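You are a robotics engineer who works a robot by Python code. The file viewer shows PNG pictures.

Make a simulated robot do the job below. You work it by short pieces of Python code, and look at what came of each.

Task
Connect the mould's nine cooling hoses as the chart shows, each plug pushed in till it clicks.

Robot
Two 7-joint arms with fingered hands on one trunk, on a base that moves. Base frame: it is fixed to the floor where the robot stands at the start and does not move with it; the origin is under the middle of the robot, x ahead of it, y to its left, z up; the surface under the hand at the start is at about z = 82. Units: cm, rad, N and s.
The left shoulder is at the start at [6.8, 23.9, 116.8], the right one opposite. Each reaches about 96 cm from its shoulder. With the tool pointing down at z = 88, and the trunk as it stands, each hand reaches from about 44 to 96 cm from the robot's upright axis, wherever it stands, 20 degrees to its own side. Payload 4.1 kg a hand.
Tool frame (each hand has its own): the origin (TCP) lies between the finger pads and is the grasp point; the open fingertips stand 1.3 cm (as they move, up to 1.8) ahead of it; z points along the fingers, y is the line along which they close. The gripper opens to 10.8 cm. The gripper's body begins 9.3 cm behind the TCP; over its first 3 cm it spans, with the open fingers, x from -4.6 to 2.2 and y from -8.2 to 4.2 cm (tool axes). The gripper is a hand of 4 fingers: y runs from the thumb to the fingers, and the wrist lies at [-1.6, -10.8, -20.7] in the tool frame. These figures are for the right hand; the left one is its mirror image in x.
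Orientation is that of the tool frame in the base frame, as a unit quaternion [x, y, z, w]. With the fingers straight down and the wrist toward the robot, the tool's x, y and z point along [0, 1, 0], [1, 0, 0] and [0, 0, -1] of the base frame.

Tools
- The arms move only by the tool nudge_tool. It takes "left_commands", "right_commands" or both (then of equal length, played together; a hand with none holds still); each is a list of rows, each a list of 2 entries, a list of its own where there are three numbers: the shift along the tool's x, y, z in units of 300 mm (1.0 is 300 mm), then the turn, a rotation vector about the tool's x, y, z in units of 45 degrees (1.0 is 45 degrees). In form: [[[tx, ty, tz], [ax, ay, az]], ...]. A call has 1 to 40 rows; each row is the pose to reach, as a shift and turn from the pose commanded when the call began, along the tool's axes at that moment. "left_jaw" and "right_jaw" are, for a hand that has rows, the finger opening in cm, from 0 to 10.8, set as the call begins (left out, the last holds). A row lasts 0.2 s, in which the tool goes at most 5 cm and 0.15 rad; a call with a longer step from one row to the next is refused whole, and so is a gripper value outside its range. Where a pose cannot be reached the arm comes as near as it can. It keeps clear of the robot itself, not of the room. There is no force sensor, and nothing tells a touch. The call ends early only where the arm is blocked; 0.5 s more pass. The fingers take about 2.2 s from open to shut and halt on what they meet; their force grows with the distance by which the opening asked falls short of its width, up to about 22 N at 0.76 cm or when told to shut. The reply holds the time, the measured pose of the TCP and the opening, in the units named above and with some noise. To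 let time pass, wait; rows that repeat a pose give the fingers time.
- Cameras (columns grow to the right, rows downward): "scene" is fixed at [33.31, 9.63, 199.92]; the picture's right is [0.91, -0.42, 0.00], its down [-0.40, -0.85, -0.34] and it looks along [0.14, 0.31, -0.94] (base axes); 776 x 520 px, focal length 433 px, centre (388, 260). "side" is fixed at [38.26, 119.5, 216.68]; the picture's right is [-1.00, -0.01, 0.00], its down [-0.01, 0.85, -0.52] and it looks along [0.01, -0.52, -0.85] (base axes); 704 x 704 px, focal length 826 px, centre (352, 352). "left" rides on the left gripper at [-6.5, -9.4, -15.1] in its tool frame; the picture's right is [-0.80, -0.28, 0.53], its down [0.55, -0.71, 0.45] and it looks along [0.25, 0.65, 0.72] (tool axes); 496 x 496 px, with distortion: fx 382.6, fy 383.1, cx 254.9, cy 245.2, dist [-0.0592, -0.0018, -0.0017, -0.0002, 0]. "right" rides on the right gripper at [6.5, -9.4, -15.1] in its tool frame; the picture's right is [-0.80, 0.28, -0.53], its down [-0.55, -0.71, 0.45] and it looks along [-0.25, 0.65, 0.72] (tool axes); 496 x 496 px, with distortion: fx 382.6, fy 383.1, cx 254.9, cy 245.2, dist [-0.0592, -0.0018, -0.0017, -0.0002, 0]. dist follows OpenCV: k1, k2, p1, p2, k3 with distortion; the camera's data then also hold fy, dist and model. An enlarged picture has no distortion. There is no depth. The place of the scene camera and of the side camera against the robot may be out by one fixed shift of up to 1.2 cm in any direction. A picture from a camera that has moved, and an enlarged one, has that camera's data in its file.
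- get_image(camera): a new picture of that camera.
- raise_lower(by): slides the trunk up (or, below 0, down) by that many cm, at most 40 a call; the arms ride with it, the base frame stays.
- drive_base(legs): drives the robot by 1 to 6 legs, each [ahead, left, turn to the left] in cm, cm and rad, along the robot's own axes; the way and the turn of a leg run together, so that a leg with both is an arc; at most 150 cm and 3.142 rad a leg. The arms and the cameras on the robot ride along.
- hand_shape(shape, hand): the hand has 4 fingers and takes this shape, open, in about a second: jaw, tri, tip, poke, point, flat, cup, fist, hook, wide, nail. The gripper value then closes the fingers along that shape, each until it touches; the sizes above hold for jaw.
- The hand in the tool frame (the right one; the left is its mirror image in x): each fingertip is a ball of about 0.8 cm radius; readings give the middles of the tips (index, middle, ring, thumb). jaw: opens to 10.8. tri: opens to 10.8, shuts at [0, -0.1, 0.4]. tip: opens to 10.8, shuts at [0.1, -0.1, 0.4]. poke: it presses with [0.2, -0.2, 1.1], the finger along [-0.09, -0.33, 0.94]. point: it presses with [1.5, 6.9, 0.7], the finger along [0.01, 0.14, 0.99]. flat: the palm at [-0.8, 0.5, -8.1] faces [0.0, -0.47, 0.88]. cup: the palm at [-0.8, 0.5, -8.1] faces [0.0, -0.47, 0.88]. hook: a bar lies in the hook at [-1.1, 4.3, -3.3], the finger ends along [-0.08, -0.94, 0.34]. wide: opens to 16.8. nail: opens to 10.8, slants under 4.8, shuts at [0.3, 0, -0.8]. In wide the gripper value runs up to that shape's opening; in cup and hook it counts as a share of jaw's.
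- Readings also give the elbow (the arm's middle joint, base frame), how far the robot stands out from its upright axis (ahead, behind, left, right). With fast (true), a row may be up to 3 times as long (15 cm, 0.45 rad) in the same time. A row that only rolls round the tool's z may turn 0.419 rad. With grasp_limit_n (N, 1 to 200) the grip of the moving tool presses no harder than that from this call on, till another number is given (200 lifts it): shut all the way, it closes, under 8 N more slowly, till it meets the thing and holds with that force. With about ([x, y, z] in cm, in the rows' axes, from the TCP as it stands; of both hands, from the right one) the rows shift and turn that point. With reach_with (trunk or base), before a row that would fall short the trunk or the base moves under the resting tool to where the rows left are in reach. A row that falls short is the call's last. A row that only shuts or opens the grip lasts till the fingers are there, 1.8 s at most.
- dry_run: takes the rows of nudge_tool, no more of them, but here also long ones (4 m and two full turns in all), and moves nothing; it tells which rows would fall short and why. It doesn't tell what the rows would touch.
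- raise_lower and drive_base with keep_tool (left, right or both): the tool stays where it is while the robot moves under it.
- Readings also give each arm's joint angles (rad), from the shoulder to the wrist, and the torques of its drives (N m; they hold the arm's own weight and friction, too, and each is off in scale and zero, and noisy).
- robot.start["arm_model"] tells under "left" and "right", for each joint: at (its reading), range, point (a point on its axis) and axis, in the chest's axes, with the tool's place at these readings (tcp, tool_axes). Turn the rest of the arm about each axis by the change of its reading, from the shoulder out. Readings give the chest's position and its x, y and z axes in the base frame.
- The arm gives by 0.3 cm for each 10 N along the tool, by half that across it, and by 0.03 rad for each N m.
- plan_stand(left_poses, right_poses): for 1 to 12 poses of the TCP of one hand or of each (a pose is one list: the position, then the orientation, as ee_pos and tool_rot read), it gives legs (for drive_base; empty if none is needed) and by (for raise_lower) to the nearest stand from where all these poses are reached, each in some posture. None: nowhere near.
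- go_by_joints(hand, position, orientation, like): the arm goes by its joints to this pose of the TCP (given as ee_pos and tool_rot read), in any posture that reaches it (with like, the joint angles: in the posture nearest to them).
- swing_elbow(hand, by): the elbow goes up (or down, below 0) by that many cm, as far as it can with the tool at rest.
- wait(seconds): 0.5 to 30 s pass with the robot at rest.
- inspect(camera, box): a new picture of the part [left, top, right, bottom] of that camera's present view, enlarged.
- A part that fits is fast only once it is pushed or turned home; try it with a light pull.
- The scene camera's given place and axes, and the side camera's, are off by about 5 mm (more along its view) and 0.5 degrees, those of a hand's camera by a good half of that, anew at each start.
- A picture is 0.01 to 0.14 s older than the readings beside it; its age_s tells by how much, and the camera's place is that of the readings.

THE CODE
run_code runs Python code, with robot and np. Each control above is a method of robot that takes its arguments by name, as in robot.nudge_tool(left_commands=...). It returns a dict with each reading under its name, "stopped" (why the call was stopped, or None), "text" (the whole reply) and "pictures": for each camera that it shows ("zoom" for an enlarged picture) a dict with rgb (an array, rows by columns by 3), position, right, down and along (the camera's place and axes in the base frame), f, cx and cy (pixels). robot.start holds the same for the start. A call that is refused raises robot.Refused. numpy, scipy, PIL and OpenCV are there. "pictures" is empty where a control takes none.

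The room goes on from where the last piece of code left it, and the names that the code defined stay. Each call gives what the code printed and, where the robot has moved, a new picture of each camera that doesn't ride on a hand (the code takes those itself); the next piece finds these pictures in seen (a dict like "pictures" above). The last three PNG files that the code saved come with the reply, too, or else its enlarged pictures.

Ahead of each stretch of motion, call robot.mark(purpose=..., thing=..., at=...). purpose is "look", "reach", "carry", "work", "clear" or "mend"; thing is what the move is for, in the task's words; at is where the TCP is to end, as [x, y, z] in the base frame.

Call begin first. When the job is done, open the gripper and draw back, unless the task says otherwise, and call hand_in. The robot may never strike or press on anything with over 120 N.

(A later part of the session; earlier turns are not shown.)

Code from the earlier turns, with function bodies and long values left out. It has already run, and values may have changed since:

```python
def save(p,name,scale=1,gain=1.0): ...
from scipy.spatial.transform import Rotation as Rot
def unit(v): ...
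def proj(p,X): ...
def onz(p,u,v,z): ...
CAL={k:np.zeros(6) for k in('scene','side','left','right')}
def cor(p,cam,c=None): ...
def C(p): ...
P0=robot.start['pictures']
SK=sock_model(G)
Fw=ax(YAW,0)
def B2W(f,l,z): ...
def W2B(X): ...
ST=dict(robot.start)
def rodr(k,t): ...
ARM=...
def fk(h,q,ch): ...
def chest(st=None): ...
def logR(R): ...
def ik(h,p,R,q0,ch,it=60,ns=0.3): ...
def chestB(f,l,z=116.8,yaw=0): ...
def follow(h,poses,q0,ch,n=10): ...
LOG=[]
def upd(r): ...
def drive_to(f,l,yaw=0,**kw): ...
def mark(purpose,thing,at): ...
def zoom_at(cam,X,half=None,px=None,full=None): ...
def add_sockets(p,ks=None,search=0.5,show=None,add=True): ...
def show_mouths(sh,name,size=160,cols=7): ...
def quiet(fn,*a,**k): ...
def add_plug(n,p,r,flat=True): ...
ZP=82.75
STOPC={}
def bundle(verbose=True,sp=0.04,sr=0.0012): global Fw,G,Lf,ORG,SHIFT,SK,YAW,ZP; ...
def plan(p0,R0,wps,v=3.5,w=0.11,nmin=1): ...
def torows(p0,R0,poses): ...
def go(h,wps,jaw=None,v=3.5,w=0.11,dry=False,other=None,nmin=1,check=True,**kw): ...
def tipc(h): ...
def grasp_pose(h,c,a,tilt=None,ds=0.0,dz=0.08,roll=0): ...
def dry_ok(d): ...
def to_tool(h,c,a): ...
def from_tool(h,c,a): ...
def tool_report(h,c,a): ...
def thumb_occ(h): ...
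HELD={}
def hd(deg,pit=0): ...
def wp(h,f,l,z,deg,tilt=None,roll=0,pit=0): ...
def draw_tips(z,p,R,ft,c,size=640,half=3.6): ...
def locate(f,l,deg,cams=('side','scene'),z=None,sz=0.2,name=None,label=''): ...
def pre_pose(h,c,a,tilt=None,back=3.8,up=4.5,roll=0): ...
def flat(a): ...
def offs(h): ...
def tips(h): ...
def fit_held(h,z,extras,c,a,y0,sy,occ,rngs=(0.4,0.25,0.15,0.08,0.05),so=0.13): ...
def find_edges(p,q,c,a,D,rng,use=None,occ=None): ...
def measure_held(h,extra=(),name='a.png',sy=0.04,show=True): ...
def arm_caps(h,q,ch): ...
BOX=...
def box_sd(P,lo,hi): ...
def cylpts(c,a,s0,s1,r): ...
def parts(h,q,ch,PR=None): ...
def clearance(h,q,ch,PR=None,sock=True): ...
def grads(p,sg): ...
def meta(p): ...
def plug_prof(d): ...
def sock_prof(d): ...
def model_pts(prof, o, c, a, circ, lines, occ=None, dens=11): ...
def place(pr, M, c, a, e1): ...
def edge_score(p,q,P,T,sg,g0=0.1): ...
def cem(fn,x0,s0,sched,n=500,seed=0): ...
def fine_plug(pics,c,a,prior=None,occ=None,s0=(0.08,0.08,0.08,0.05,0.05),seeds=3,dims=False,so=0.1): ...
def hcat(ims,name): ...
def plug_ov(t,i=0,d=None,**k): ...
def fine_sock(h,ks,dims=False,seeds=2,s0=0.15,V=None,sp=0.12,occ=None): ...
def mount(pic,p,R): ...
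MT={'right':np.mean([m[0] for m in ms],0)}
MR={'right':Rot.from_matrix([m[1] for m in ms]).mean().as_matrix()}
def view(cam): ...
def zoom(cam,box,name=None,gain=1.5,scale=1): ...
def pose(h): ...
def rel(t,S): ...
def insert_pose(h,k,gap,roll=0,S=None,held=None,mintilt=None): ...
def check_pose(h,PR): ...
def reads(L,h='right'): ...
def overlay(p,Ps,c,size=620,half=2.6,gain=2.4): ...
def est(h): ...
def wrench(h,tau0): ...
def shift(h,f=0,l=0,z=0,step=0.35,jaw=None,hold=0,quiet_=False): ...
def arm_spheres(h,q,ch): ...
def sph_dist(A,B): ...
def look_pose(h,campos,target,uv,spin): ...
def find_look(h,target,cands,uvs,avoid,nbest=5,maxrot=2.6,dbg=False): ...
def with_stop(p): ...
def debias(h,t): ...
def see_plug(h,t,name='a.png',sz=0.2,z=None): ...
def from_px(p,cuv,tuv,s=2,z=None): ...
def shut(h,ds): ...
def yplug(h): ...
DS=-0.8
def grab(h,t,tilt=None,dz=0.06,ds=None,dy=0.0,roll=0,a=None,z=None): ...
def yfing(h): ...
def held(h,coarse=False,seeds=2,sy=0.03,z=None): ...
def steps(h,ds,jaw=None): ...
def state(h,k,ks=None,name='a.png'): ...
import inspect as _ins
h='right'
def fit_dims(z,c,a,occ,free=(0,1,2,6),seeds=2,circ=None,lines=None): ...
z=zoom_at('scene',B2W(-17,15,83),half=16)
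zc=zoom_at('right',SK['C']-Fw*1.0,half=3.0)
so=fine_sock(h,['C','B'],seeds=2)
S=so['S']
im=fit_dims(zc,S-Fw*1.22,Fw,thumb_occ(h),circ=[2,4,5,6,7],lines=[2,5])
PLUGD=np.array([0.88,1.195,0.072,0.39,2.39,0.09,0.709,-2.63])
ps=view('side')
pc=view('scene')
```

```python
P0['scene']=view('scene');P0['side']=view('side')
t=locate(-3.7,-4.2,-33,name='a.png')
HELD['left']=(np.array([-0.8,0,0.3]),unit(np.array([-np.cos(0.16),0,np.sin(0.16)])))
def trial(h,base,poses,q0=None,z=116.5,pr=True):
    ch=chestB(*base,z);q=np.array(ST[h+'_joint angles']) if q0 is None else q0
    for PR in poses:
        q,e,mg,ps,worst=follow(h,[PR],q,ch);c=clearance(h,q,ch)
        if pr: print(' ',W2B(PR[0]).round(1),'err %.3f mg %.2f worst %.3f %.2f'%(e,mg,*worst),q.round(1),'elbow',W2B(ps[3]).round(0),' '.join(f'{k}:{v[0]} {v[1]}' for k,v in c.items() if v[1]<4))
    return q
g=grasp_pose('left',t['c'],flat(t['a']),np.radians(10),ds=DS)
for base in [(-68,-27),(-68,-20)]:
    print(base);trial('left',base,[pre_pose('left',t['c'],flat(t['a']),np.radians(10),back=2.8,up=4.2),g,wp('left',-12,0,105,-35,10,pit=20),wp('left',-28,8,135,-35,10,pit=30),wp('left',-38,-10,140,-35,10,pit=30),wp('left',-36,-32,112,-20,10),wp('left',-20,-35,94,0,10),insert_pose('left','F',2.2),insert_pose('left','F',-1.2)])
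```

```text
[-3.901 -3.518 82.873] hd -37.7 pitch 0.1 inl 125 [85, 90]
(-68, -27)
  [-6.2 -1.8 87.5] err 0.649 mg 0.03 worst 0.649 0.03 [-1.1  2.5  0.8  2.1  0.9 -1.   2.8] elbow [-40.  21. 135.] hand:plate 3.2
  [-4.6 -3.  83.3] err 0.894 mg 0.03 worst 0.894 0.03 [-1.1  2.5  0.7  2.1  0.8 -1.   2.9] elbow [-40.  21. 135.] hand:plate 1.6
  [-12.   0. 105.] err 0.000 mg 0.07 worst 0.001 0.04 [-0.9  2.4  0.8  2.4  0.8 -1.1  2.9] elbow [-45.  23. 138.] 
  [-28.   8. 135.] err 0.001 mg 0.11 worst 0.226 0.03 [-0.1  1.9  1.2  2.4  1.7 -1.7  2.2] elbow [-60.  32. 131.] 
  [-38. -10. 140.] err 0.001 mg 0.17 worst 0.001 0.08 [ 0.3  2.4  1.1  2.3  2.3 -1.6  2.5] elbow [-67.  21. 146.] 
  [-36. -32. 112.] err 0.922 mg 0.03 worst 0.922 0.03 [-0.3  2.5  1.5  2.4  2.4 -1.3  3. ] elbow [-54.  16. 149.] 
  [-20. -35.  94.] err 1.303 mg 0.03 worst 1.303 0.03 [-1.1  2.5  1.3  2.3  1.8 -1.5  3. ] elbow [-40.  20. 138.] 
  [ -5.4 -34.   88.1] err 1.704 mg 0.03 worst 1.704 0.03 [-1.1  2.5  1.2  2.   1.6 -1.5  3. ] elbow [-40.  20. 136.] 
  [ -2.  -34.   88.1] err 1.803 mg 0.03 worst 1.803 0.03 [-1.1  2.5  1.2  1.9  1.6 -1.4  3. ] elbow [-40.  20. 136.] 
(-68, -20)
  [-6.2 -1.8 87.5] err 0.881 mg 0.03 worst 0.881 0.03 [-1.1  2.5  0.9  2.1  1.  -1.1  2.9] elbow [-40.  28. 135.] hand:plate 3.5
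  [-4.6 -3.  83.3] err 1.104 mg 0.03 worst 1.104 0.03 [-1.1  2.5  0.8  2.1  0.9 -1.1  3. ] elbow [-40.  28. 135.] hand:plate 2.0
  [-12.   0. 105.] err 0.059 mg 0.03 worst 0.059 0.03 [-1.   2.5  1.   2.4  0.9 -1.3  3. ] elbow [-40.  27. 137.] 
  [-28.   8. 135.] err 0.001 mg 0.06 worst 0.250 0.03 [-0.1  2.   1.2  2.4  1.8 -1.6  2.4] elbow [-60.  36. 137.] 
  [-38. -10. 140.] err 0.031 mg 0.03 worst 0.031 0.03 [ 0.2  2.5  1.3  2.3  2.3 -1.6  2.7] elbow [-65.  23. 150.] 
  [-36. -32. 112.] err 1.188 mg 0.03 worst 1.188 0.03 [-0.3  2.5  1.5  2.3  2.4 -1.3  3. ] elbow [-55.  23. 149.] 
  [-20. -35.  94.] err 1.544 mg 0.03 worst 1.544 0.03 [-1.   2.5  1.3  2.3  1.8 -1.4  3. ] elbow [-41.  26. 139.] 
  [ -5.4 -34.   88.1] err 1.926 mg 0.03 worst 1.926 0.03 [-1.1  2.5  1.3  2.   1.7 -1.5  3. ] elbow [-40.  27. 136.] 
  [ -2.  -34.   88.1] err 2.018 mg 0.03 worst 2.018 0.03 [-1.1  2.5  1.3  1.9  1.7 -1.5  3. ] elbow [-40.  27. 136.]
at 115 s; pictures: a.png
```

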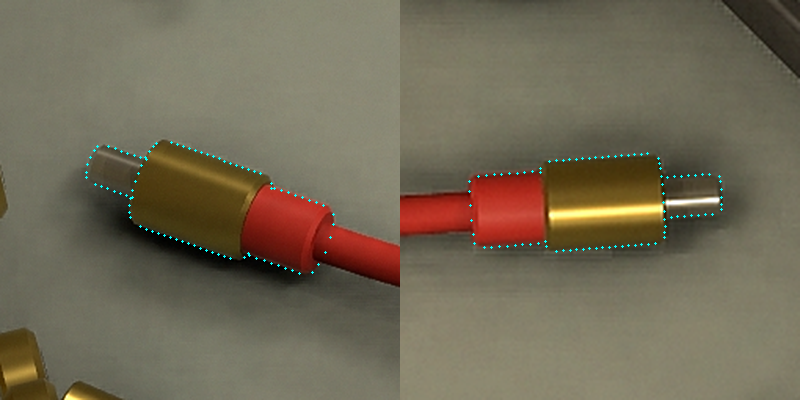

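```python
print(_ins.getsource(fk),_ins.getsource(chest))
for k in('left','right'):
    print(k,ARM[k]['rng'].T,ARM[k]['at'])
    P,R,ps,As=fk(k,np.array(ST[k+'_joint angles']),chest());print(W2B(P),W2B(np.array(ST[k+'_ee_pos'])),W2B(ps),As[0],W2B(np.array(ST[k+'_elbow'])))
print(g[1],pose('left')[1])
```

```text
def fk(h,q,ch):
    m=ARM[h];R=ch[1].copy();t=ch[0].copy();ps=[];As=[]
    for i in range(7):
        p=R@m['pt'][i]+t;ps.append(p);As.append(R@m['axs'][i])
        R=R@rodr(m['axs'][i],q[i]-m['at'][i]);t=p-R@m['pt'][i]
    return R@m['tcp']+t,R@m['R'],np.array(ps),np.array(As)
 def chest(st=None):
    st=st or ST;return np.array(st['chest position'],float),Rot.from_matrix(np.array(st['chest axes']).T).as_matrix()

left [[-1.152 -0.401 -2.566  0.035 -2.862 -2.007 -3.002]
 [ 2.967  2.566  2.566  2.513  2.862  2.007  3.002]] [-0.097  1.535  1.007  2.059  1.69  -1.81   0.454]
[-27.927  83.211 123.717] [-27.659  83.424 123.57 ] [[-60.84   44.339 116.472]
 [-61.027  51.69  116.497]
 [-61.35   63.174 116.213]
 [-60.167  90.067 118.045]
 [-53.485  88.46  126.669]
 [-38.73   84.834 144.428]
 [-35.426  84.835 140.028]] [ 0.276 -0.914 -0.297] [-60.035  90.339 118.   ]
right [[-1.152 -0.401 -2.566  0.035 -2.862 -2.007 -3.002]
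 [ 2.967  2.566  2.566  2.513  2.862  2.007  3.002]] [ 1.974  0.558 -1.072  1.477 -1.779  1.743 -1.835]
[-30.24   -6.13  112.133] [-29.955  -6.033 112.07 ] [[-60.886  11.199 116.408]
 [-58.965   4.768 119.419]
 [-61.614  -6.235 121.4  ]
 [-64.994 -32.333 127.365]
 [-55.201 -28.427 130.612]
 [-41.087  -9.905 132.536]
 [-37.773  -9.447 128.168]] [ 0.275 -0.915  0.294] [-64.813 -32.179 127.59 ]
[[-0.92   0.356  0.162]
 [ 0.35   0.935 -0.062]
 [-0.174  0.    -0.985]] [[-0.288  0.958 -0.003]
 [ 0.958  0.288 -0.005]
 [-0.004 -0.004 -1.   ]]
at 115 s; pictures: none, as the robot has not moved
```

```python
qL=np.array([1.728,0.3,1.6,1.2,1.616,-1.751,0.8])
path=[pre_pose('left',t['c'],flat(t['a']),np.radians(10),back=2.8,up=4.2),g,wp('left',-12,0,105,-35,10,pit=20),wp('left',-25,8,135,-35,10,pit=30),wp('left',-36,-10,138,-35,10,pit=30),wp('left',-36,-32,112,-20,10),wp('left',-20,-35,94,0,10),insert_pose('left','F',2.2),insert_pose('left','F',-1.2)]
for base in [(-68,-27)]:
    q0=ik('left',*path[0],qL,chestB(*base),60)[0]
    print(base);trial('left',base,path,q0)
```

```text
(-68, -27)
  [-6.2 -1.8 87.5] err 0.000 mg 0.15 worst 0.000 0.15 [ 0.5 -0.1 -0.   1.9 -0.5 -1.9  0.9] elbow [-41.  -8.  84.] fore:bench 1.6 elbow:bench -4.8 hand:s10 3.1
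  [-4.6 -3.  83.3] err 0.000 mg 0.23 worst 0.000 0.16 [ 0.4 -0.  -0.1  1.8 -0.5 -1.8  1. ] elbow [-42.  -6.  83.] fore:bench -0.7 elbow:bench -5.8 hand:s10 1.5
  [-12.   0. 105.] err 0.022 mg 0.03 worst 0.022 0.03 [ 0.9 -0.3  0.4  2.3 -0.8 -2.   0.5] elbow [-33. -19.  94.] 
  [-25.   8. 135.] err 0.000 mg 0.30 worst 0.031 0.03 [ 2.4 -0.1  1.5  2.1 -1.6 -1.7 -0.3] elbow [-36. -24. 143.] 
  [-36. -10. 138.] err 0.231 mg 0.03 worst 0.231 0.03 [ 2.4 -0.4  1.   2.2 -1.9 -2.  -0.1] elbow [-40. -33. 137.] 
  [-36. -32. 112.] err 1.426 mg 0.03 worst 1.426 0.03 [ 1.2 -0.4 -0.2  1.7 -2.3 -2.   0.2] elbow [-30. -25. 104.] 
  [-20. -35.  94.] err 1.008 mg 0.03 worst 1.045 0.03 [ 0.6 -0.4 -0.3  1.5 -1.4 -2.   1.6] elbow [-41. -20.  89.] fore:bench 3.5 elbow:bench -0.4
  [ -5.4 -34.   88.1] err 0.483 mg 0.03 worst 0.483 0.03 [ 1.  -0.4 -0.2  1.  -0.8 -2.   2. ] elbow [-34. -22.  96.] wrist:return 2.9 fore:return 3.9 j7:sD 0.4 cam:return -2.9 hand:return 0.2
  [ -2.  -34.   88.1] err 0.285 mg 0.03 worst 0.285 0.03 [ 1.1 -0.4 -0.2  0.8 -0.6 -2.   2.1] elbow [-32. -24. 100.] wrist:return 1.2 fore:return 2.4 j7:return -0.2 cam:return -1.0 hand:sD -1.9
at 115 s; pictures: none, as the robot has not moved
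```

```python
import itertools
qC=np.array([1.728,0.093,-1.744,0.874,-1.616,1.751,-0.405]);ch0=(np.zeros(3),np.eye(3));My=np.diag([1,-1,1.]);Mx=np.diag([-1,1,1.])
P,R,ps,As=fk('right',qC,ch0);res=[]
for s in itertools.product([1,-1],repeat=6):
    q=np.r_[qC[:6]*s,0];P2,R2,ps2,As2=fk('left',q,ch0);res.append((np.abs(ps2[:6]-ps[:6]@My).max(),s))
print(sorted(res)[:3])
s=np.array(sorted(res)[0][1])
print(min((np.linalg.norm(logR(fk('left',np.r_[qC[:6]*s,x],ch0)[1]@(My@R@Mx).T)),x) for x in np.arange(-3.2,3.2,0.01)))
print(ps,As);print(fk('left',np.r_[qC[:6]*s,0],ch0)[2:])
```

```text
[(np.float64(0.5814370263638757), (1, 1, 1, 1, 1, -1)), (np.float64(0.5814370263638757), (1, 1, 1, 1, 1, 1)), (np.float64(7.940034813765227), (1, -1, 1, 1, -1, -1))]
(np.float64(2.7853003006591783), np.float64(-0.42000000000005944))
[[  6.64  -16.85    0.01 ]
 [  8.779 -23.471   2.4  ]
 [ 19.879 -20.688   3.431]
 [ 45.236 -11.504   4.32 ]
 [ 53.088  -4.042   2.24 ]
 [ 58.572  16.545  -7.358]
 [ 59.333  13.248 -11.696]] [[-0.001 -0.956  0.293]
 [ 0.159 -0.29  -0.944]
 [ 0.966  0.241  0.089]
 [-0.192  0.445  0.875]
 [ 0.489  0.816 -0.308]
 [-0.842  0.348 -0.413]
 [ 0.139 -0.6   -0.788]]
(array([[  6.64 ,  16.29 ,   0.09 ],
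       [  8.776,  22.895,   2.514],
       [ 19.881,  20.117,   3.522],
       [ 45.233,  10.923,   4.363],
       [ 53.083,   3.472,   2.252],
       [ 58.566, -17.07 ,  -7.454],
       [ 56.835, -18.779,  -2.519]]), array([[ 0.001, -0.955, -0.298],
       [-0.159, -0.294,  0.942],
       [-0.966,  0.242, -0.088],
       [ 0.192,  0.449, -0.873],
       [-0.489,  0.815,  0.312],
       [ 0.842,  0.346,  0.415],
       [ 0.314,  0.312, -0.897]]))
at 115 s; pictures: none, as the robot has not moved
```

```python
qN=np.array([1.8,0.6,-1.4,1.3,-1.7,1.7,-1.4]);qF=np.array([1.8,0.6,-1.4,1.3,1.44,-1.7,1.74])
path2=[wp('left',-20,-30,95,-90,10),wp('left',-18.6,-29,83.4,-180,10),wp('left',-22,-15,95,-90,10),insert_pose('left','11',2.2,roll=15),insert_pose('left','11',-1.2,roll=15),insert_pose('left','10',-1.2,roll=15),insert_pose('left','9',-1.2,roll=15)]
for nm,qs in(('normal',qN),('flipped',qF)):
    base=(-68,-27);q0=ik('left',*path[0],qs,chestB(*base),60)[0]
    print(nm);trial('left',base,path+path2,q0)
```

```text
normal
  [-6.2 -1.8 87.5] err 0.000 mg 0.67 worst 0.000 0.67 [ 1.6  1.  -1.8  1.8 -2.1  1.3 -0.9] elbow [-29.  18. 125.] hand:s10 3.1
  [-4.6 -3.  83.3] err 0.000 mg 0.67 worst 0.000 0.67 [ 1.5  0.9 -1.8  1.8 -2.2  1.3 -0.8] elbow [-27.  16. 122.] hand:s10 1.5
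  [-12.   0. 105.] err 0.000 mg 0.26 worst 0.000 0.26 [ 1.8  1.4 -1.6  2.3 -2.1  1.4 -0.7] elbow [-41.  27. 132.] 
  [-25.   8. 135.] err 0.000 mg 0.34 worst 0.000 0.22 [ 2.   1.9 -1.1  2.1 -1.5  1.7 -1.3] elbow [-59.  32. 133.] 
  [-36. -10. 138.] err 0.000 mg 0.08 worst 0.000 0.08 [ 2.6  1.4 -1.2  2.2 -1.2  1.9 -0.7] elbow [-51.  22. 147.] 
  [-36. -32. 112.] err 0.000 mg 0.38 worst 0.000 0.11 [ 2.5  0.4 -1.6  2.  -1.   1.6 -0.1] elbow [-36. -13. 149.] 
  [-20. -35.  94.] err 0.000 mg 0.46 worst 0.000 0.40 [ 2.1  0.1 -2.   1.4 -1.1  1.5 -0.1] elbow [-27. -19. 134.] 
  [ -5.4 -34.   88.1] err 0.000 mg 0.38 worst 0.000 0.38 [ 1.8  0.  -2.   0.9 -1.4  1.6 -0.4] elbow [-24. -18. 123.] 
  [ -2.  -34.   88.1] err 0.000 mg 0.34 worst 0.000 0.34 [ 1.8  0.  -1.9  0.7 -1.5  1.7 -0.6] elbow [-24. -19. 121.] j7:sD 3.5 cam:return 3.5 hand:sE 1.4
  [-20. -30.  95.] err 0.000 mg 0.39 worst 0.000 0.39 [ 2.   0.6 -1.8  2.1 -2.1  1.1 -1. ] elbow [-25.   1. 136.] 
  [-18.6 -29.   83.4] err 0.795 mg 0.03 worst 0.795 0.03 [ 1.   0.6 -1.   1.5 -1.5  1.2 -3. ] elbow [-28.  10. 101.] hand:bench 3.9
  [-22. -15.  95.] err 0.001 mg 0.12 worst 0.001 0.12 [ 1.3  1.1 -1.2  2.4 -2.2  1.4 -1.5] elbow [-32.  23. 120.] 
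  [-5.4 -8.2 89.1] err 0.000 mg 0.53 worst 0.001 0.16 [ 1.6  0.9 -1.7  1.6 -1.7  1.5 -0.5] elbow [-25.  13. 124.] cam:plate 2.4 hand:s10 3.7
  [-2.  -8.2 89.1] err 0.000 mg 0.61 worst 0.000 0.55 [ 1.6  0.8 -1.8  1.4 -1.6  1.4 -0.6] elbow [-24.  11. 125.] j7:plate 3.0 cam:plate 1.8 hand:s4 0.7
  [-2.  -2.7 89.1] err 0.000 mg 0.63 worst 0.000 0.61 [ 1.6  0.9 -1.8  1.5 -1.7  1.4 -0.6] elbow [-26.  15. 125.] j7:plate 3.0 cam:plate 1.8 hand:s3 0.7
  [-2.   2.8 89.1] err 0.000 mg 0.65 worst 0.000 0.63 [ 1.6  1.  -1.7  1.5 -1.7  1.4 -0.7] elbow [-29.  19. 125.] j7:plate 3.0 cam:ring 1.0 hand:s2 0.7
flipped
  [-6.2 -1.8 87.5] err 0.000 mg 0.36 worst 0.000 0.36 [ 1.2  1.1 -1.5  2.2  0.7 -1.6  2.4] elbow [-32.  23. 114.] hand:s10 3.1
  [-4.6 -3.  83.3] err 0.000 mg 0.40 worst 0.000 0.37 [ 1.1  1.  -1.5  2.   0.6 -1.6  2.4] elbow [-31.  21. 110.] hand:s10 1.5
  [-12.   0. 105.] err 0.154 mg 0.03 worst 0.154 0.03 [ 1.1  1.4 -1.1  2.5  0.8 -1.7  2.6] elbow [-41.  30. 121.] 
  [-25.   8. 135.] err 0.001 mg 0.08 worst 0.247 0.03 [ 1.2  2.  -0.2  2.4  1.7 -1.6  2.2] elbow [-61.  31. 133.] 
  [-36. -10. 138.] err 0.071 mg 0.03 worst 0.105 0.03 [ 2.6  1.5 -1.   2.5  2.2 -1.9  2.8] elbow [-52.  23. 146.] 
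  [-36. -32. 112.] err 0.081 mg 0.03 worst 0.159 0.03 [ 2.9  0.3 -1.8  2.2  2.5 -1.2  3. ] elbow [-53. -18. 156.] 
  [-20. -35.  94.] err 0.009 mg 0.03 worst 0.009 0.03 [ 2.6 -0.2 -2.2  1.7  2.6 -1.   3. ] elbow [-43. -32. 140.] 
  [ -5.4 -34.   88.1] err 0.019 mg 0.03 worst 0.022 0.03 [ 2.1 -0.1 -2.2  1.3  2.1 -1.3  3. ] elbow [-28. -24. 129.] wrist:return 3.1
  [ -2.  -34.   88.1] err 0.000 mg 0.03 worst 0.021 0.03 [ 1.9  0.  -2.   1.1  1.9 -1.5  3. ] elbow [-25. -20. 124.] wrist:return 2.7 fore:return 2.4 j7:sD 3.5 cam:return 3.5 hand:sE 1.4
  [-20. -30.  95.] err 0.001 mg 0.07 worst 0.014 0.03 [ 1.7  0.7 -1.8  2.4  0.7 -1.4  2.3] elbow [-23.   7. 126.] 
  [-18.6 -29.   83.4] err 0.001 mg 0.06 worst 0.001 0.06 [ 2.   0.5 -2.5  2.   1.1  0.3  0.6] elbow [-23.  -3. 133.] wrist:plate 3.2 hand:bench 3.3
  [-22. -15.  95.] err 0.442 mg 0.03 worst 0.442 0.03 [ 1.2  1.2 -1.4  2.5  0.6 -1.5  1.9] elbow [-34.  25. 117.] 
  [-5.4 -8.2 89.1] err 0.042 mg 0.03 worst 0.042 0.03 [ 1.4  0.9 -1.5  2.   1.3 -1.7  3. ] elbow [-26.  16. 118.] cam:plate 2.3 hand:s10 3.7
  [-2.  -8.2 89.1] err 0.000 mg 0.04 worst 0.007 0.03 [ 1.5  0.9 -1.6  1.9  1.4 -1.5  3. ] elbow [-25.  14. 122.] j7:plate 3.0 cam:plate 1.8 hand:s4 0.7
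  [-2.  -2.7 89.1] err 0.000 mg 0.12 worst 0.000 0.05 [ 1.5  1.  -1.6  1.9  1.3 -1.5  2.9] elbow [-28.  18. 122.] j7:plate 3.0 cam:plate 1.8 hand:s3 0.7
  [-2.   2.8 89.1] err 0.000 mg 0.22 worst 0.000 0.13 [ 1.4  1.1 -1.6  1.9  1.3 -1.5  2.8] elbow [-30.  21. 121.] j7:plate 3.0 cam:ring 1.0 hand:s2 0.7
at 115 s; pictures: none, as the robot has not moved
```

```python
h='left';TILT=np.radians(10)
mark('reach','red hose plug',g[0])
drive_to(-68,-27)
upd(robot.hand_shape(shape='tri',hand='left'))
PR=wp('left',-22,6,112,-38,10)
ql=ik('left',*PR,np.array([1.9,1.6,-1.5,2.2,-1.9,1.4,-1.0]),chest(),60);print(ql[:3])
try:
    r=upd(robot.go_by_joints(hand='left',position=PR[0].tolist(),orientation=Rot.from_matrix(PR[1]).as_quat().tolist(),like=ql[0].tolist()))
except robot.Refused as e: print('refused',e)
print(ST['left_joint angles'],W2B(pose(h)[0]),W2B(np.array(ST['left_elbow'])),ST['time_s'])
save(view('left'),'a.png',2,1.6)
```

```text
base [-67.834 -26.321   0.   ] -0.004167589512413861
(array([ 1.975,  1.648, -1.553,  2.282, -1.72 ,  1.638, -1.194]), np.float64(0.00039154158165324984), 0.23124699601175466)
[1.881, 1.653, -1.429, 2.297, -1.717, 1.67, -1.192] [-21.872   5.9   111.87 ] [-47.877  30.242 134.03 ] 125.1
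at 125 s; pictures: scene, side, a.png
```

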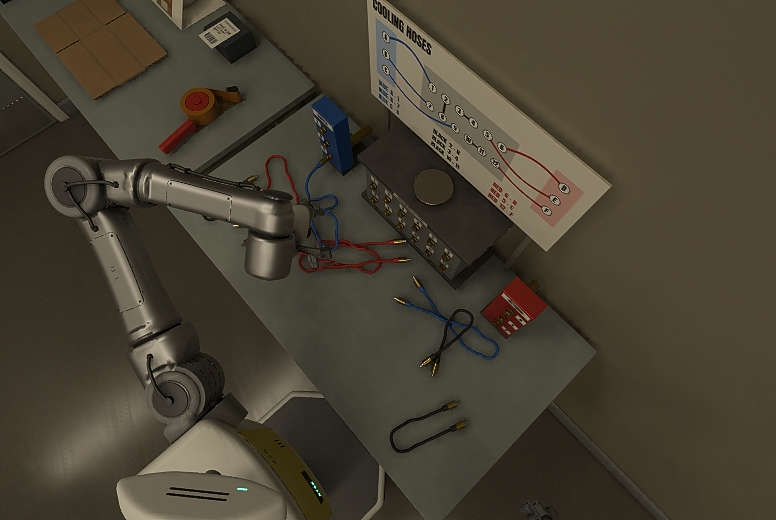

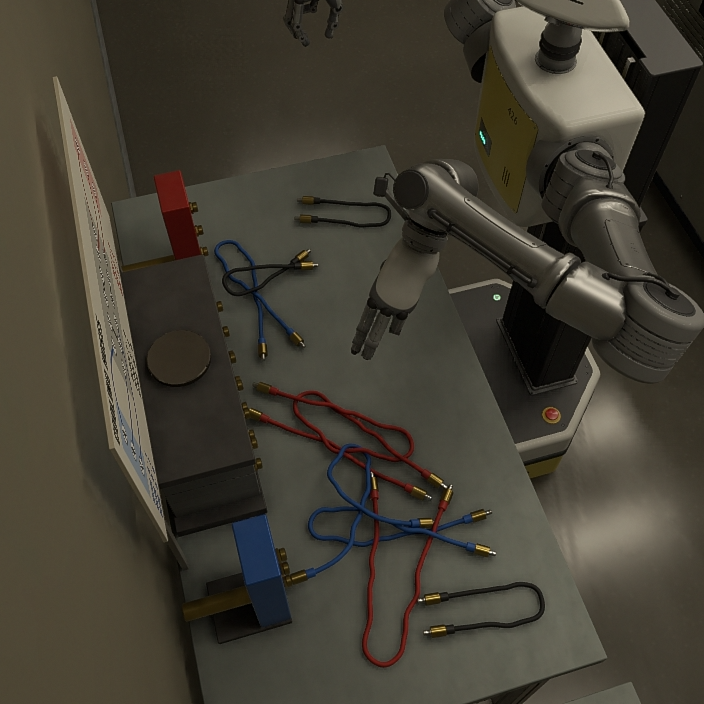

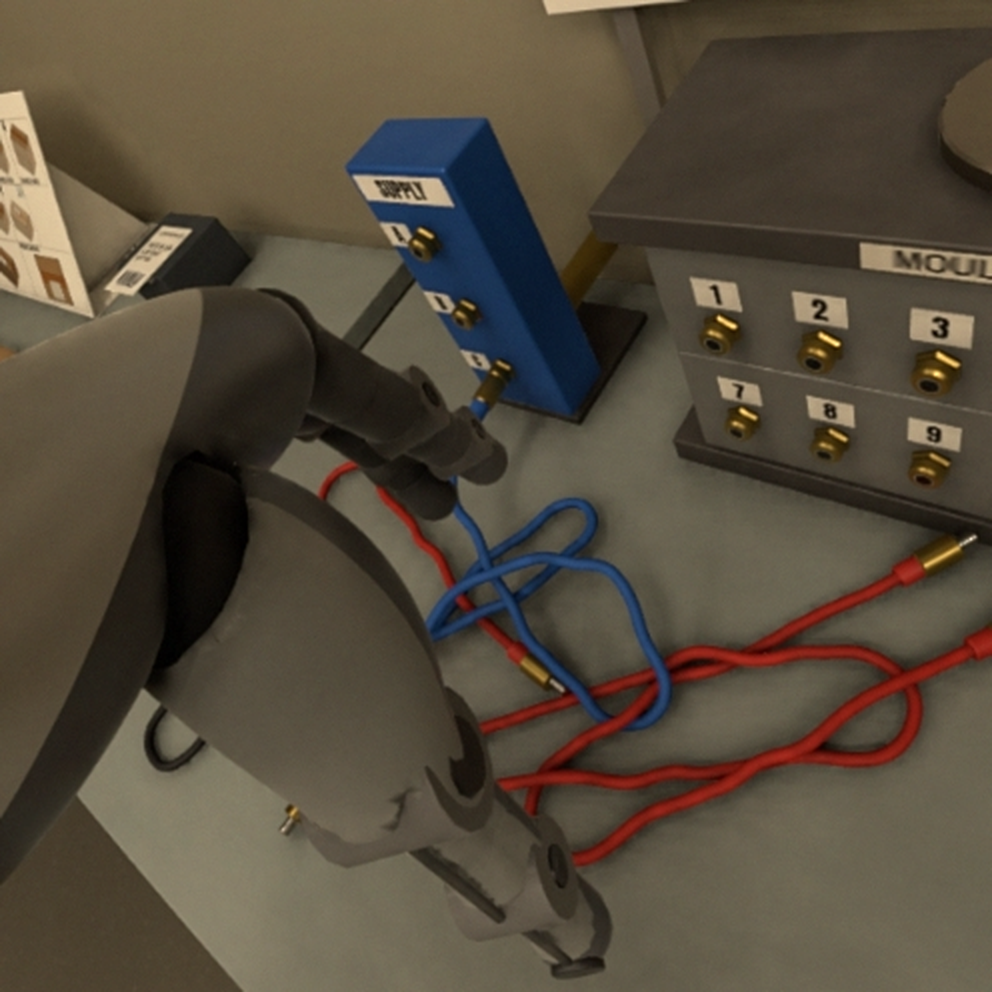

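```python
def cal_view(h,ks,search=0.6):
    V=view(h);q=C(V);sh=[]
    for k in ks:
        if (SK[k]-q['position'])@q['along']<5: continue
        uv=proj(q,SK[k])
        if not(25<uv[0]<471 and 25<uv[1]<471): continue
        add_sockets(zoom_at(h,SK[k],half=2.2,full=V),[k],search=search,show=sh)
    return sh
sh=cal_view('left',['A','B','1','2','3','7','8','9'])
bundle(sp=0.08,sr=0.002)
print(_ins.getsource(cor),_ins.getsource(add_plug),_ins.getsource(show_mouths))
```

```text
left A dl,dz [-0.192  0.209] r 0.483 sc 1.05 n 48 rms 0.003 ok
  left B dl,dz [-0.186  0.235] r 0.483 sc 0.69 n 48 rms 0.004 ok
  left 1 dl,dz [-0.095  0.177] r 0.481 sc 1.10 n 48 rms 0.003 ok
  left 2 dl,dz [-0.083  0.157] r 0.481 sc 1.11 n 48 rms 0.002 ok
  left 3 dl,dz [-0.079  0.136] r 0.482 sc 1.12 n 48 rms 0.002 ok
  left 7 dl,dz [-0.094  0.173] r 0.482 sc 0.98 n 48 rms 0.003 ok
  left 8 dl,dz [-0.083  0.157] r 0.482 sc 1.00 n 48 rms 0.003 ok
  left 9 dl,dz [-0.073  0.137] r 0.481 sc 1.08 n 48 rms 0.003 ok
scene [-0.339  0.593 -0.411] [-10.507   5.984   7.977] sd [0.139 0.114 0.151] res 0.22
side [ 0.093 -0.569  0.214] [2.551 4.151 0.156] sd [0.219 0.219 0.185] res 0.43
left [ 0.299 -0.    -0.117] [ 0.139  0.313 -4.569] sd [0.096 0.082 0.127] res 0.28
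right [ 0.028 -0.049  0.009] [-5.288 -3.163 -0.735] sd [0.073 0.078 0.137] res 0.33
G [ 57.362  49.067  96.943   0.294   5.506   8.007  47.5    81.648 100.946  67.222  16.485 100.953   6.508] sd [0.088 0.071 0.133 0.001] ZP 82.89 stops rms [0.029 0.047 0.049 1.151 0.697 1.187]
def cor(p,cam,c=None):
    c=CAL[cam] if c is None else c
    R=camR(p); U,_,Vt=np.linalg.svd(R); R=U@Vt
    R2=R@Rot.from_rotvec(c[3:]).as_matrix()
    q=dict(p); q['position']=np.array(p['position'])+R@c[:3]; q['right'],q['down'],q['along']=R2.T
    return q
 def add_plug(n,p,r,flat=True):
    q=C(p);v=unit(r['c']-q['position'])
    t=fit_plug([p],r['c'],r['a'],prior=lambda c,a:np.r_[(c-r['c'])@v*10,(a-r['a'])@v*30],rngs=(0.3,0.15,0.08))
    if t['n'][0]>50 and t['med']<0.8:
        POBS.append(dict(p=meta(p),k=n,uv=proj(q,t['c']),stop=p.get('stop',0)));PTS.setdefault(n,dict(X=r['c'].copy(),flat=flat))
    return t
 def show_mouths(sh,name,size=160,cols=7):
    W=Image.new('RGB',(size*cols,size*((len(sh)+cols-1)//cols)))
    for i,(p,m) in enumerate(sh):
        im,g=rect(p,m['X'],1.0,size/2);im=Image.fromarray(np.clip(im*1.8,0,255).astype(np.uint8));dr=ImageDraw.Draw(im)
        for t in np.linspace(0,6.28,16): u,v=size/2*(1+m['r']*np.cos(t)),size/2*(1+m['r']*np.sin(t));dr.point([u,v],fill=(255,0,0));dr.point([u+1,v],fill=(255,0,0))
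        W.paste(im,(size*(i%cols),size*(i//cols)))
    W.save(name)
at 125 s; pictures: 373_zoom.png, 374_zoom.png, 375_zoom.png
```

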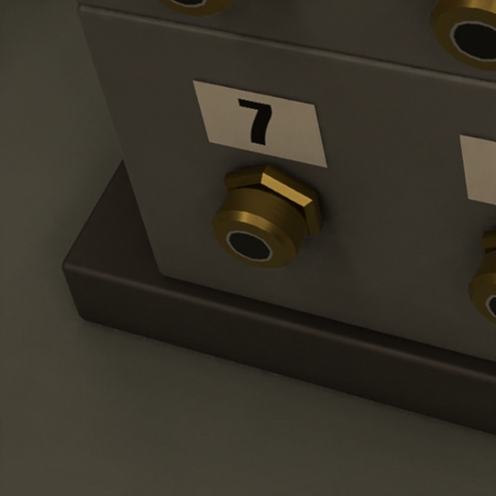

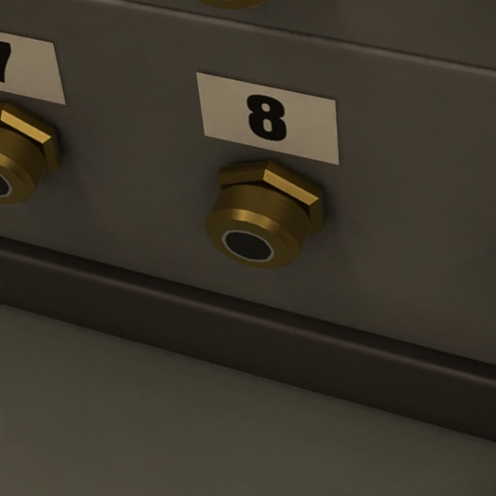

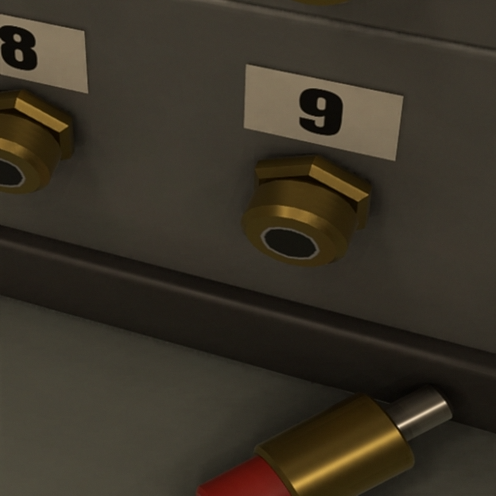

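```python
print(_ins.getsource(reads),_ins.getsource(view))
pre=pre_pose(h,t['c'],flat(t['a']),back=2.8,up=4.2)
go(h,[wp('left',-12,2,97,-38,10),pre],jaw=3.3,v=4.0)
sh=cal_view('left',['1','2','3','4','7','8','9','10','A','B'])
bundle(sp=0.08,sr=0.002)
r=see_plug(h,t,'a.png',z=ZP)
save(view(h),'b.png',2,1.6);print(ST['left_fingertips'])
```

```text
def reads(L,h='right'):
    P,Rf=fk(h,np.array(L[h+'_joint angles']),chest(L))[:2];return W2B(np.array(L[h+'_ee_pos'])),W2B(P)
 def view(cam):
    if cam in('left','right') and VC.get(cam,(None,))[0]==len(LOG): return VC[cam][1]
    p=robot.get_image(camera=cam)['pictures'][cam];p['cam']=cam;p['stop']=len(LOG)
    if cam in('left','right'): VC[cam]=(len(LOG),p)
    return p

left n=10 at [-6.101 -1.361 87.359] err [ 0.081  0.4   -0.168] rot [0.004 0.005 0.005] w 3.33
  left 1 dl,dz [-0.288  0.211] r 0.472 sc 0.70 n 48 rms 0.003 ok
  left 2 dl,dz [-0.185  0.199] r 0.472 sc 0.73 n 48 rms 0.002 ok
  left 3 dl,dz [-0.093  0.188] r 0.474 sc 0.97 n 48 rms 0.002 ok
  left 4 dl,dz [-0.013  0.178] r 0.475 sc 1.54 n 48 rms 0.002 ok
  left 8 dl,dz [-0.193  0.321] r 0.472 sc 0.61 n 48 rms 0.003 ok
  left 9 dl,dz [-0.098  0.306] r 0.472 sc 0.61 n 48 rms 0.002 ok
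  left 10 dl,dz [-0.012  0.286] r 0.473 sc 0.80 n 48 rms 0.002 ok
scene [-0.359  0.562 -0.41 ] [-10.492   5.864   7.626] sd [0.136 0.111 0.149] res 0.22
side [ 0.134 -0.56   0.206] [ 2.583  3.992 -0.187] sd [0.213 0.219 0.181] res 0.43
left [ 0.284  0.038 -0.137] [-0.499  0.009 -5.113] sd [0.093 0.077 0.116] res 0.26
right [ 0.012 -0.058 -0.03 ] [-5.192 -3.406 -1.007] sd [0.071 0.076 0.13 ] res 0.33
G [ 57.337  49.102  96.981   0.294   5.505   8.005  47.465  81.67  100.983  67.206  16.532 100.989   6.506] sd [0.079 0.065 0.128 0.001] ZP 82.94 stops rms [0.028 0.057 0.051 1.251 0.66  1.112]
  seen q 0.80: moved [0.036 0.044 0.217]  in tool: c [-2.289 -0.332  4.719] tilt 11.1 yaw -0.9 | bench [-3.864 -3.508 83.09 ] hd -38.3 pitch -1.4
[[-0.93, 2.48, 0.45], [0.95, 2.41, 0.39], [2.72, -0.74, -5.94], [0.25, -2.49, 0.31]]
at 128 s; pictures: scene, side, a.png, b.png
```

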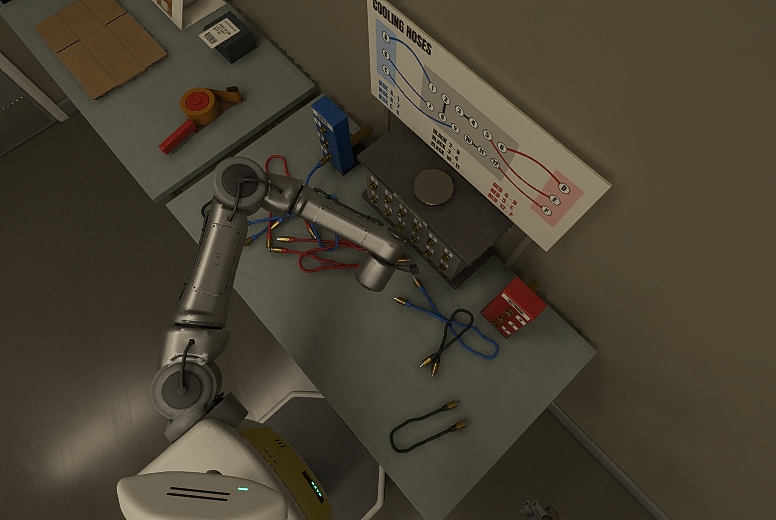

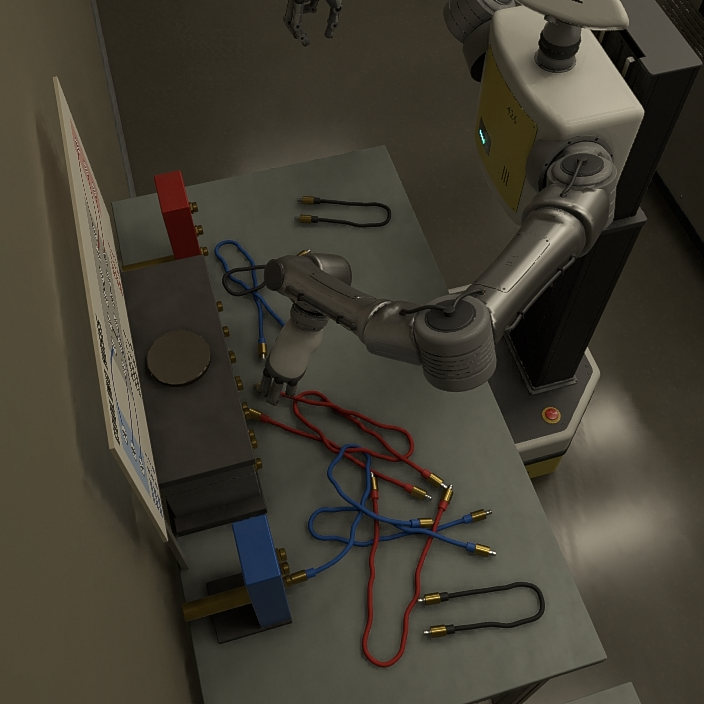

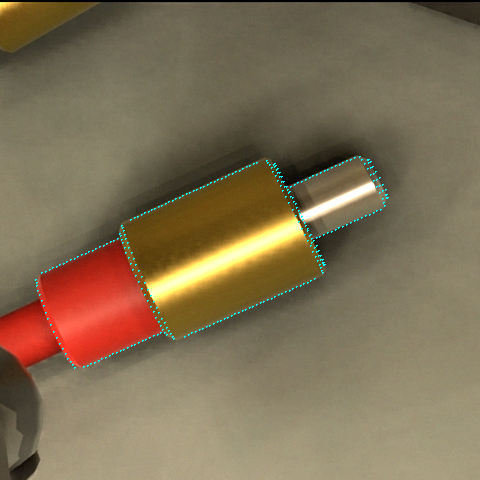

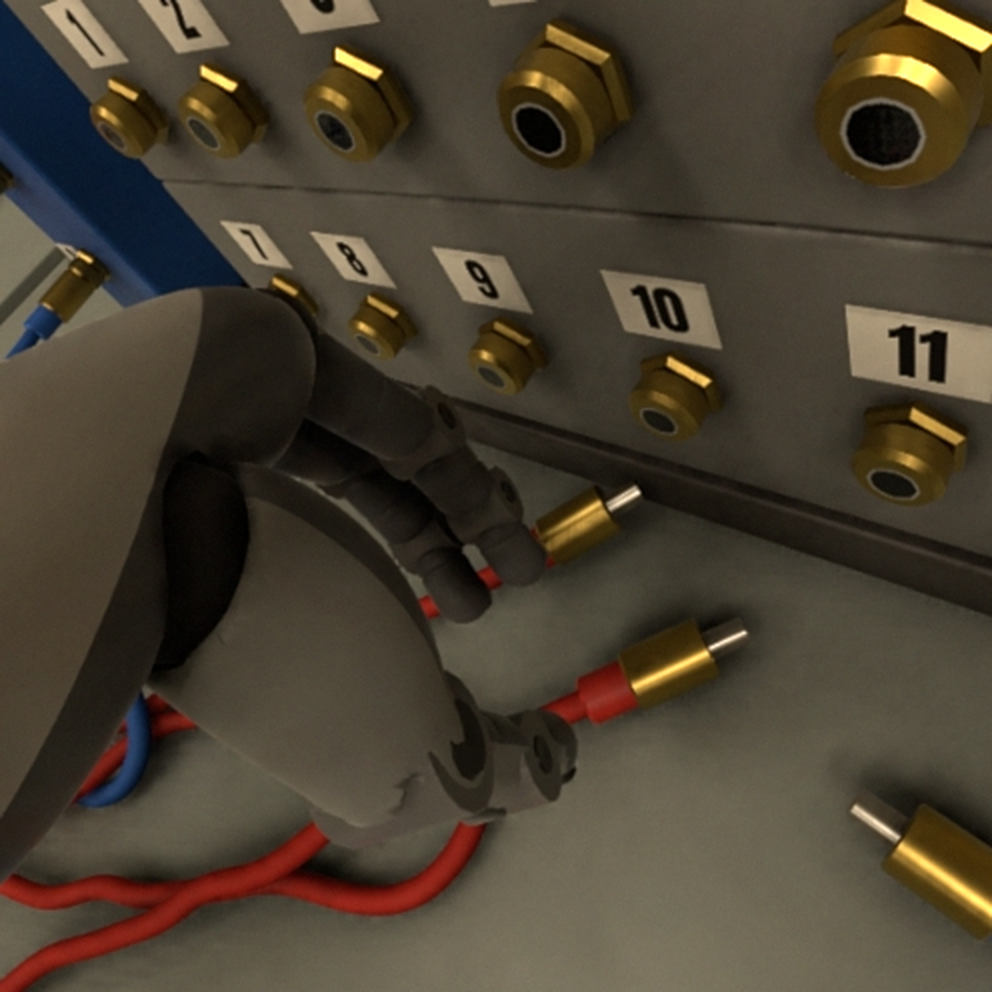

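```python
print(STOPC[('left',len(LOG))]);V=view(h);q0=C(V);q1=with_stop(V)
uv=proj(q0,r['c']);X=onz(q1,*uv,ZP);d=np.linalg.norm(X-q1['position']);print('range by table',d,'by size',np.linalg.norm(r['c']-q0['position']),W2B(X))
c=q0['position']+unit(r['c']-q0['position'])*d
zz=zoom_at(h,c+r['a']*0.2,half=3.0)
im=fit_dims(zz,c,flat(r['a']),thumb_occ(h),free=(0,1,2,3,4,6,7));hcat([im],'a.png')
r['c']=c;r['a']=flat(r['a']);print(W2B(c))
grab(h,r,z=ZP)
print(W2B(pose(h)[0]))
tt=held(h,coarse=True);hcat([tt['ov']],'b.png')
```

```text
[ 0.03   0.081 -0.009 -0.001 -0.    -0.001]
range by table 22.473206685000132 by size 22.331461107025863 [-4.007 -3.193 82.936]
  q 0.846 [0.8924, 1.1944, 0.0067, 0.3964, 2.3814, 0.7094, -2.6546] shift [ 0.005 -0.     0.006  0.004]
  q 0.846 [0.8923, 1.1946, 0.0068, 0.3957, 2.382, 0.7094, -2.654] shift [ 0.005 -0.     0.006  0.004]
[-3.834 -3.457 82.961]
left n=5 at [-4.582 -3.08  83.566] err [-0.069 -0.159  0.196] rot [ 0.002  0.003 -0.002] w 3.33
  shut: w 0.77 [[-1.01, 1.23, 0.57], [1.02, 1.15, 0.34], [2.74, -0.62, -7.08], [-0.01, -1.42, 0.33]]
[-4.581 -3.056 83.612]
  held q 0.60 K 0.21 w 0.77  in tool: c [-0.646 -0.007  1.138] tilt 10.3 yaw -2.4 | bench [-3.933 -3.576 82.602] hd -40.7 pitch -0.4
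at 132 s; pictures: scene, side, a.png, b.png
```

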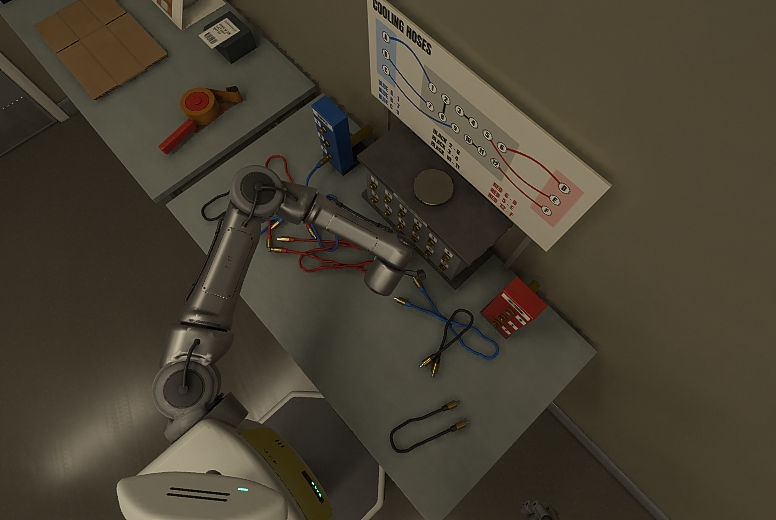

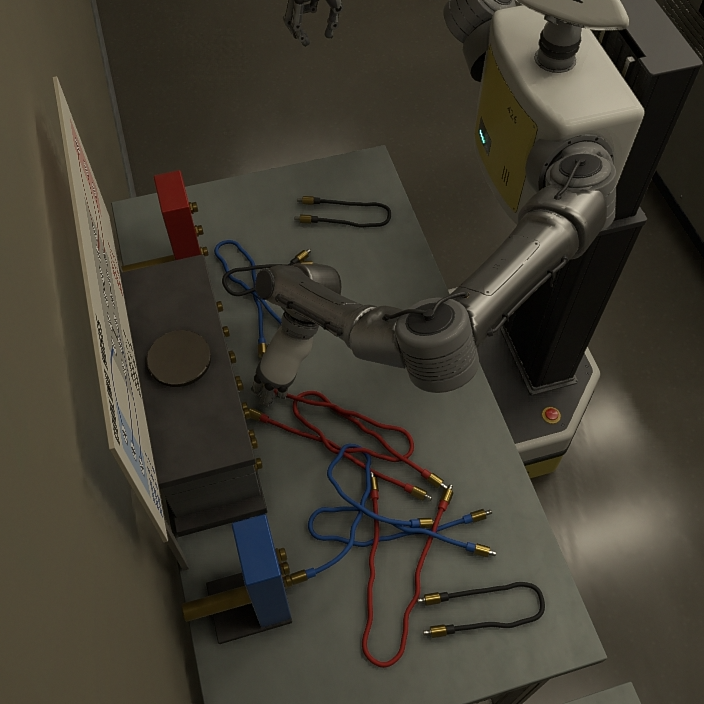

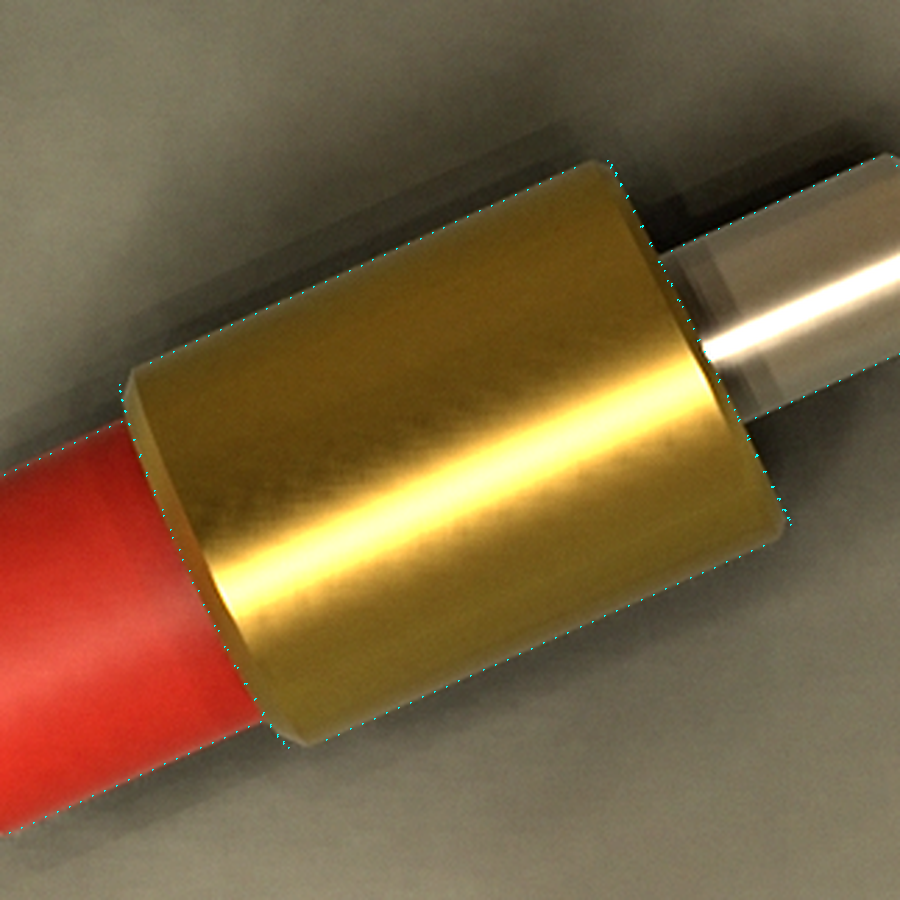

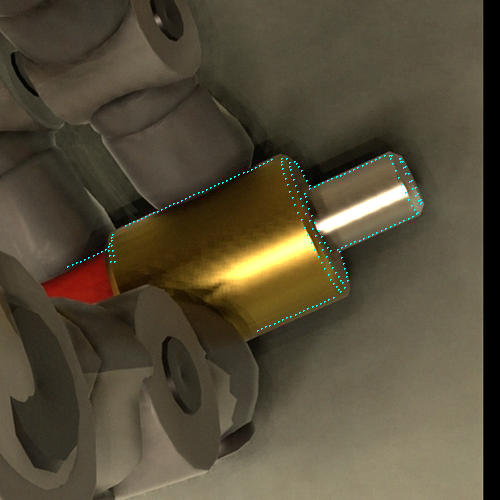

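```python
PLUGD=np.array([0.886,1.195,0.065,0.396,2.385,0.09,0.709,-2.65])
def Kof(h,c,a):
    p,R=pose(h);y0,x0=yfing(h);ct=(c-p)@R;at=a@R;return ct[1]+(x0-ct[0])*at[1]/at[0]-y0
print(est(h))
zz=zoom_at(h,c+r['a']*0.2,half=3.0)
f1=fine_plug([zz],c,tt['a'],occ=thumb_occ(h),seeds=3,s0=(.12,.12,.12,.04,.04));print('free q %.2f K %.2f'%(f1['q'],Kof(h,f1['c'],f1['a'])),end='');tool_report(h,f1['c'],f1['a'])
f2=fine_plug([zz],c,tt['a'],occ=thumb_occ(h),seeds=3,prior=lambda c_,a_:0.5*((c_[:,2]-ZP)/0.01)**2,s0=(.12,.12,.02,.04,.04));print('on table q %.2f K %.2f'%(f2['q'],Kof(h,f2['c'],f2['a'])),end='');tool_report(h,f2['c'],f2['a'])
hcat([plug_ov(f1,size=700,half=3),plug_ov(f2,size=700,half=3)],'a.png')
for L in LOG[-4:]: print(reads(L,'left'))
```

```text
[[-4.796 -2.905 83.73 ]
 [-5.033 -3.115 83.877]
 [-4.581 -3.056 83.612]]
free q 0.76 K -0.08  in tool: c [-0.776 -0.291  0.7  ] tilt 10.2 yaw -1.6 | bench [-4.067 -3.832 83.056] hd -40.0 pitch -0.3
on table q 0.75 K -0.03  in tool: c [-0.74  -0.234  0.812] tilt 10.3 yaw -1.3 | bench [-4.045 -3.778 82.939] hd -39.6 pitch -0.4
(array([-22.001,   5.97 , 111.9  ]), array([-22.326,   5.69 , 112.291]))
(array([-6.199, -1.362, 87.5  ]), array([-6.585, -1.602, 87.66 ]))
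(array([-4.793, -2.927, 83.68 ]), array([-5.034, -3.106, 83.841]))
(array([-4.796, -2.905, 83.73 ]), array([-5.033, -3.115, 83.877]))
at 132 s; pictures: a.png
```

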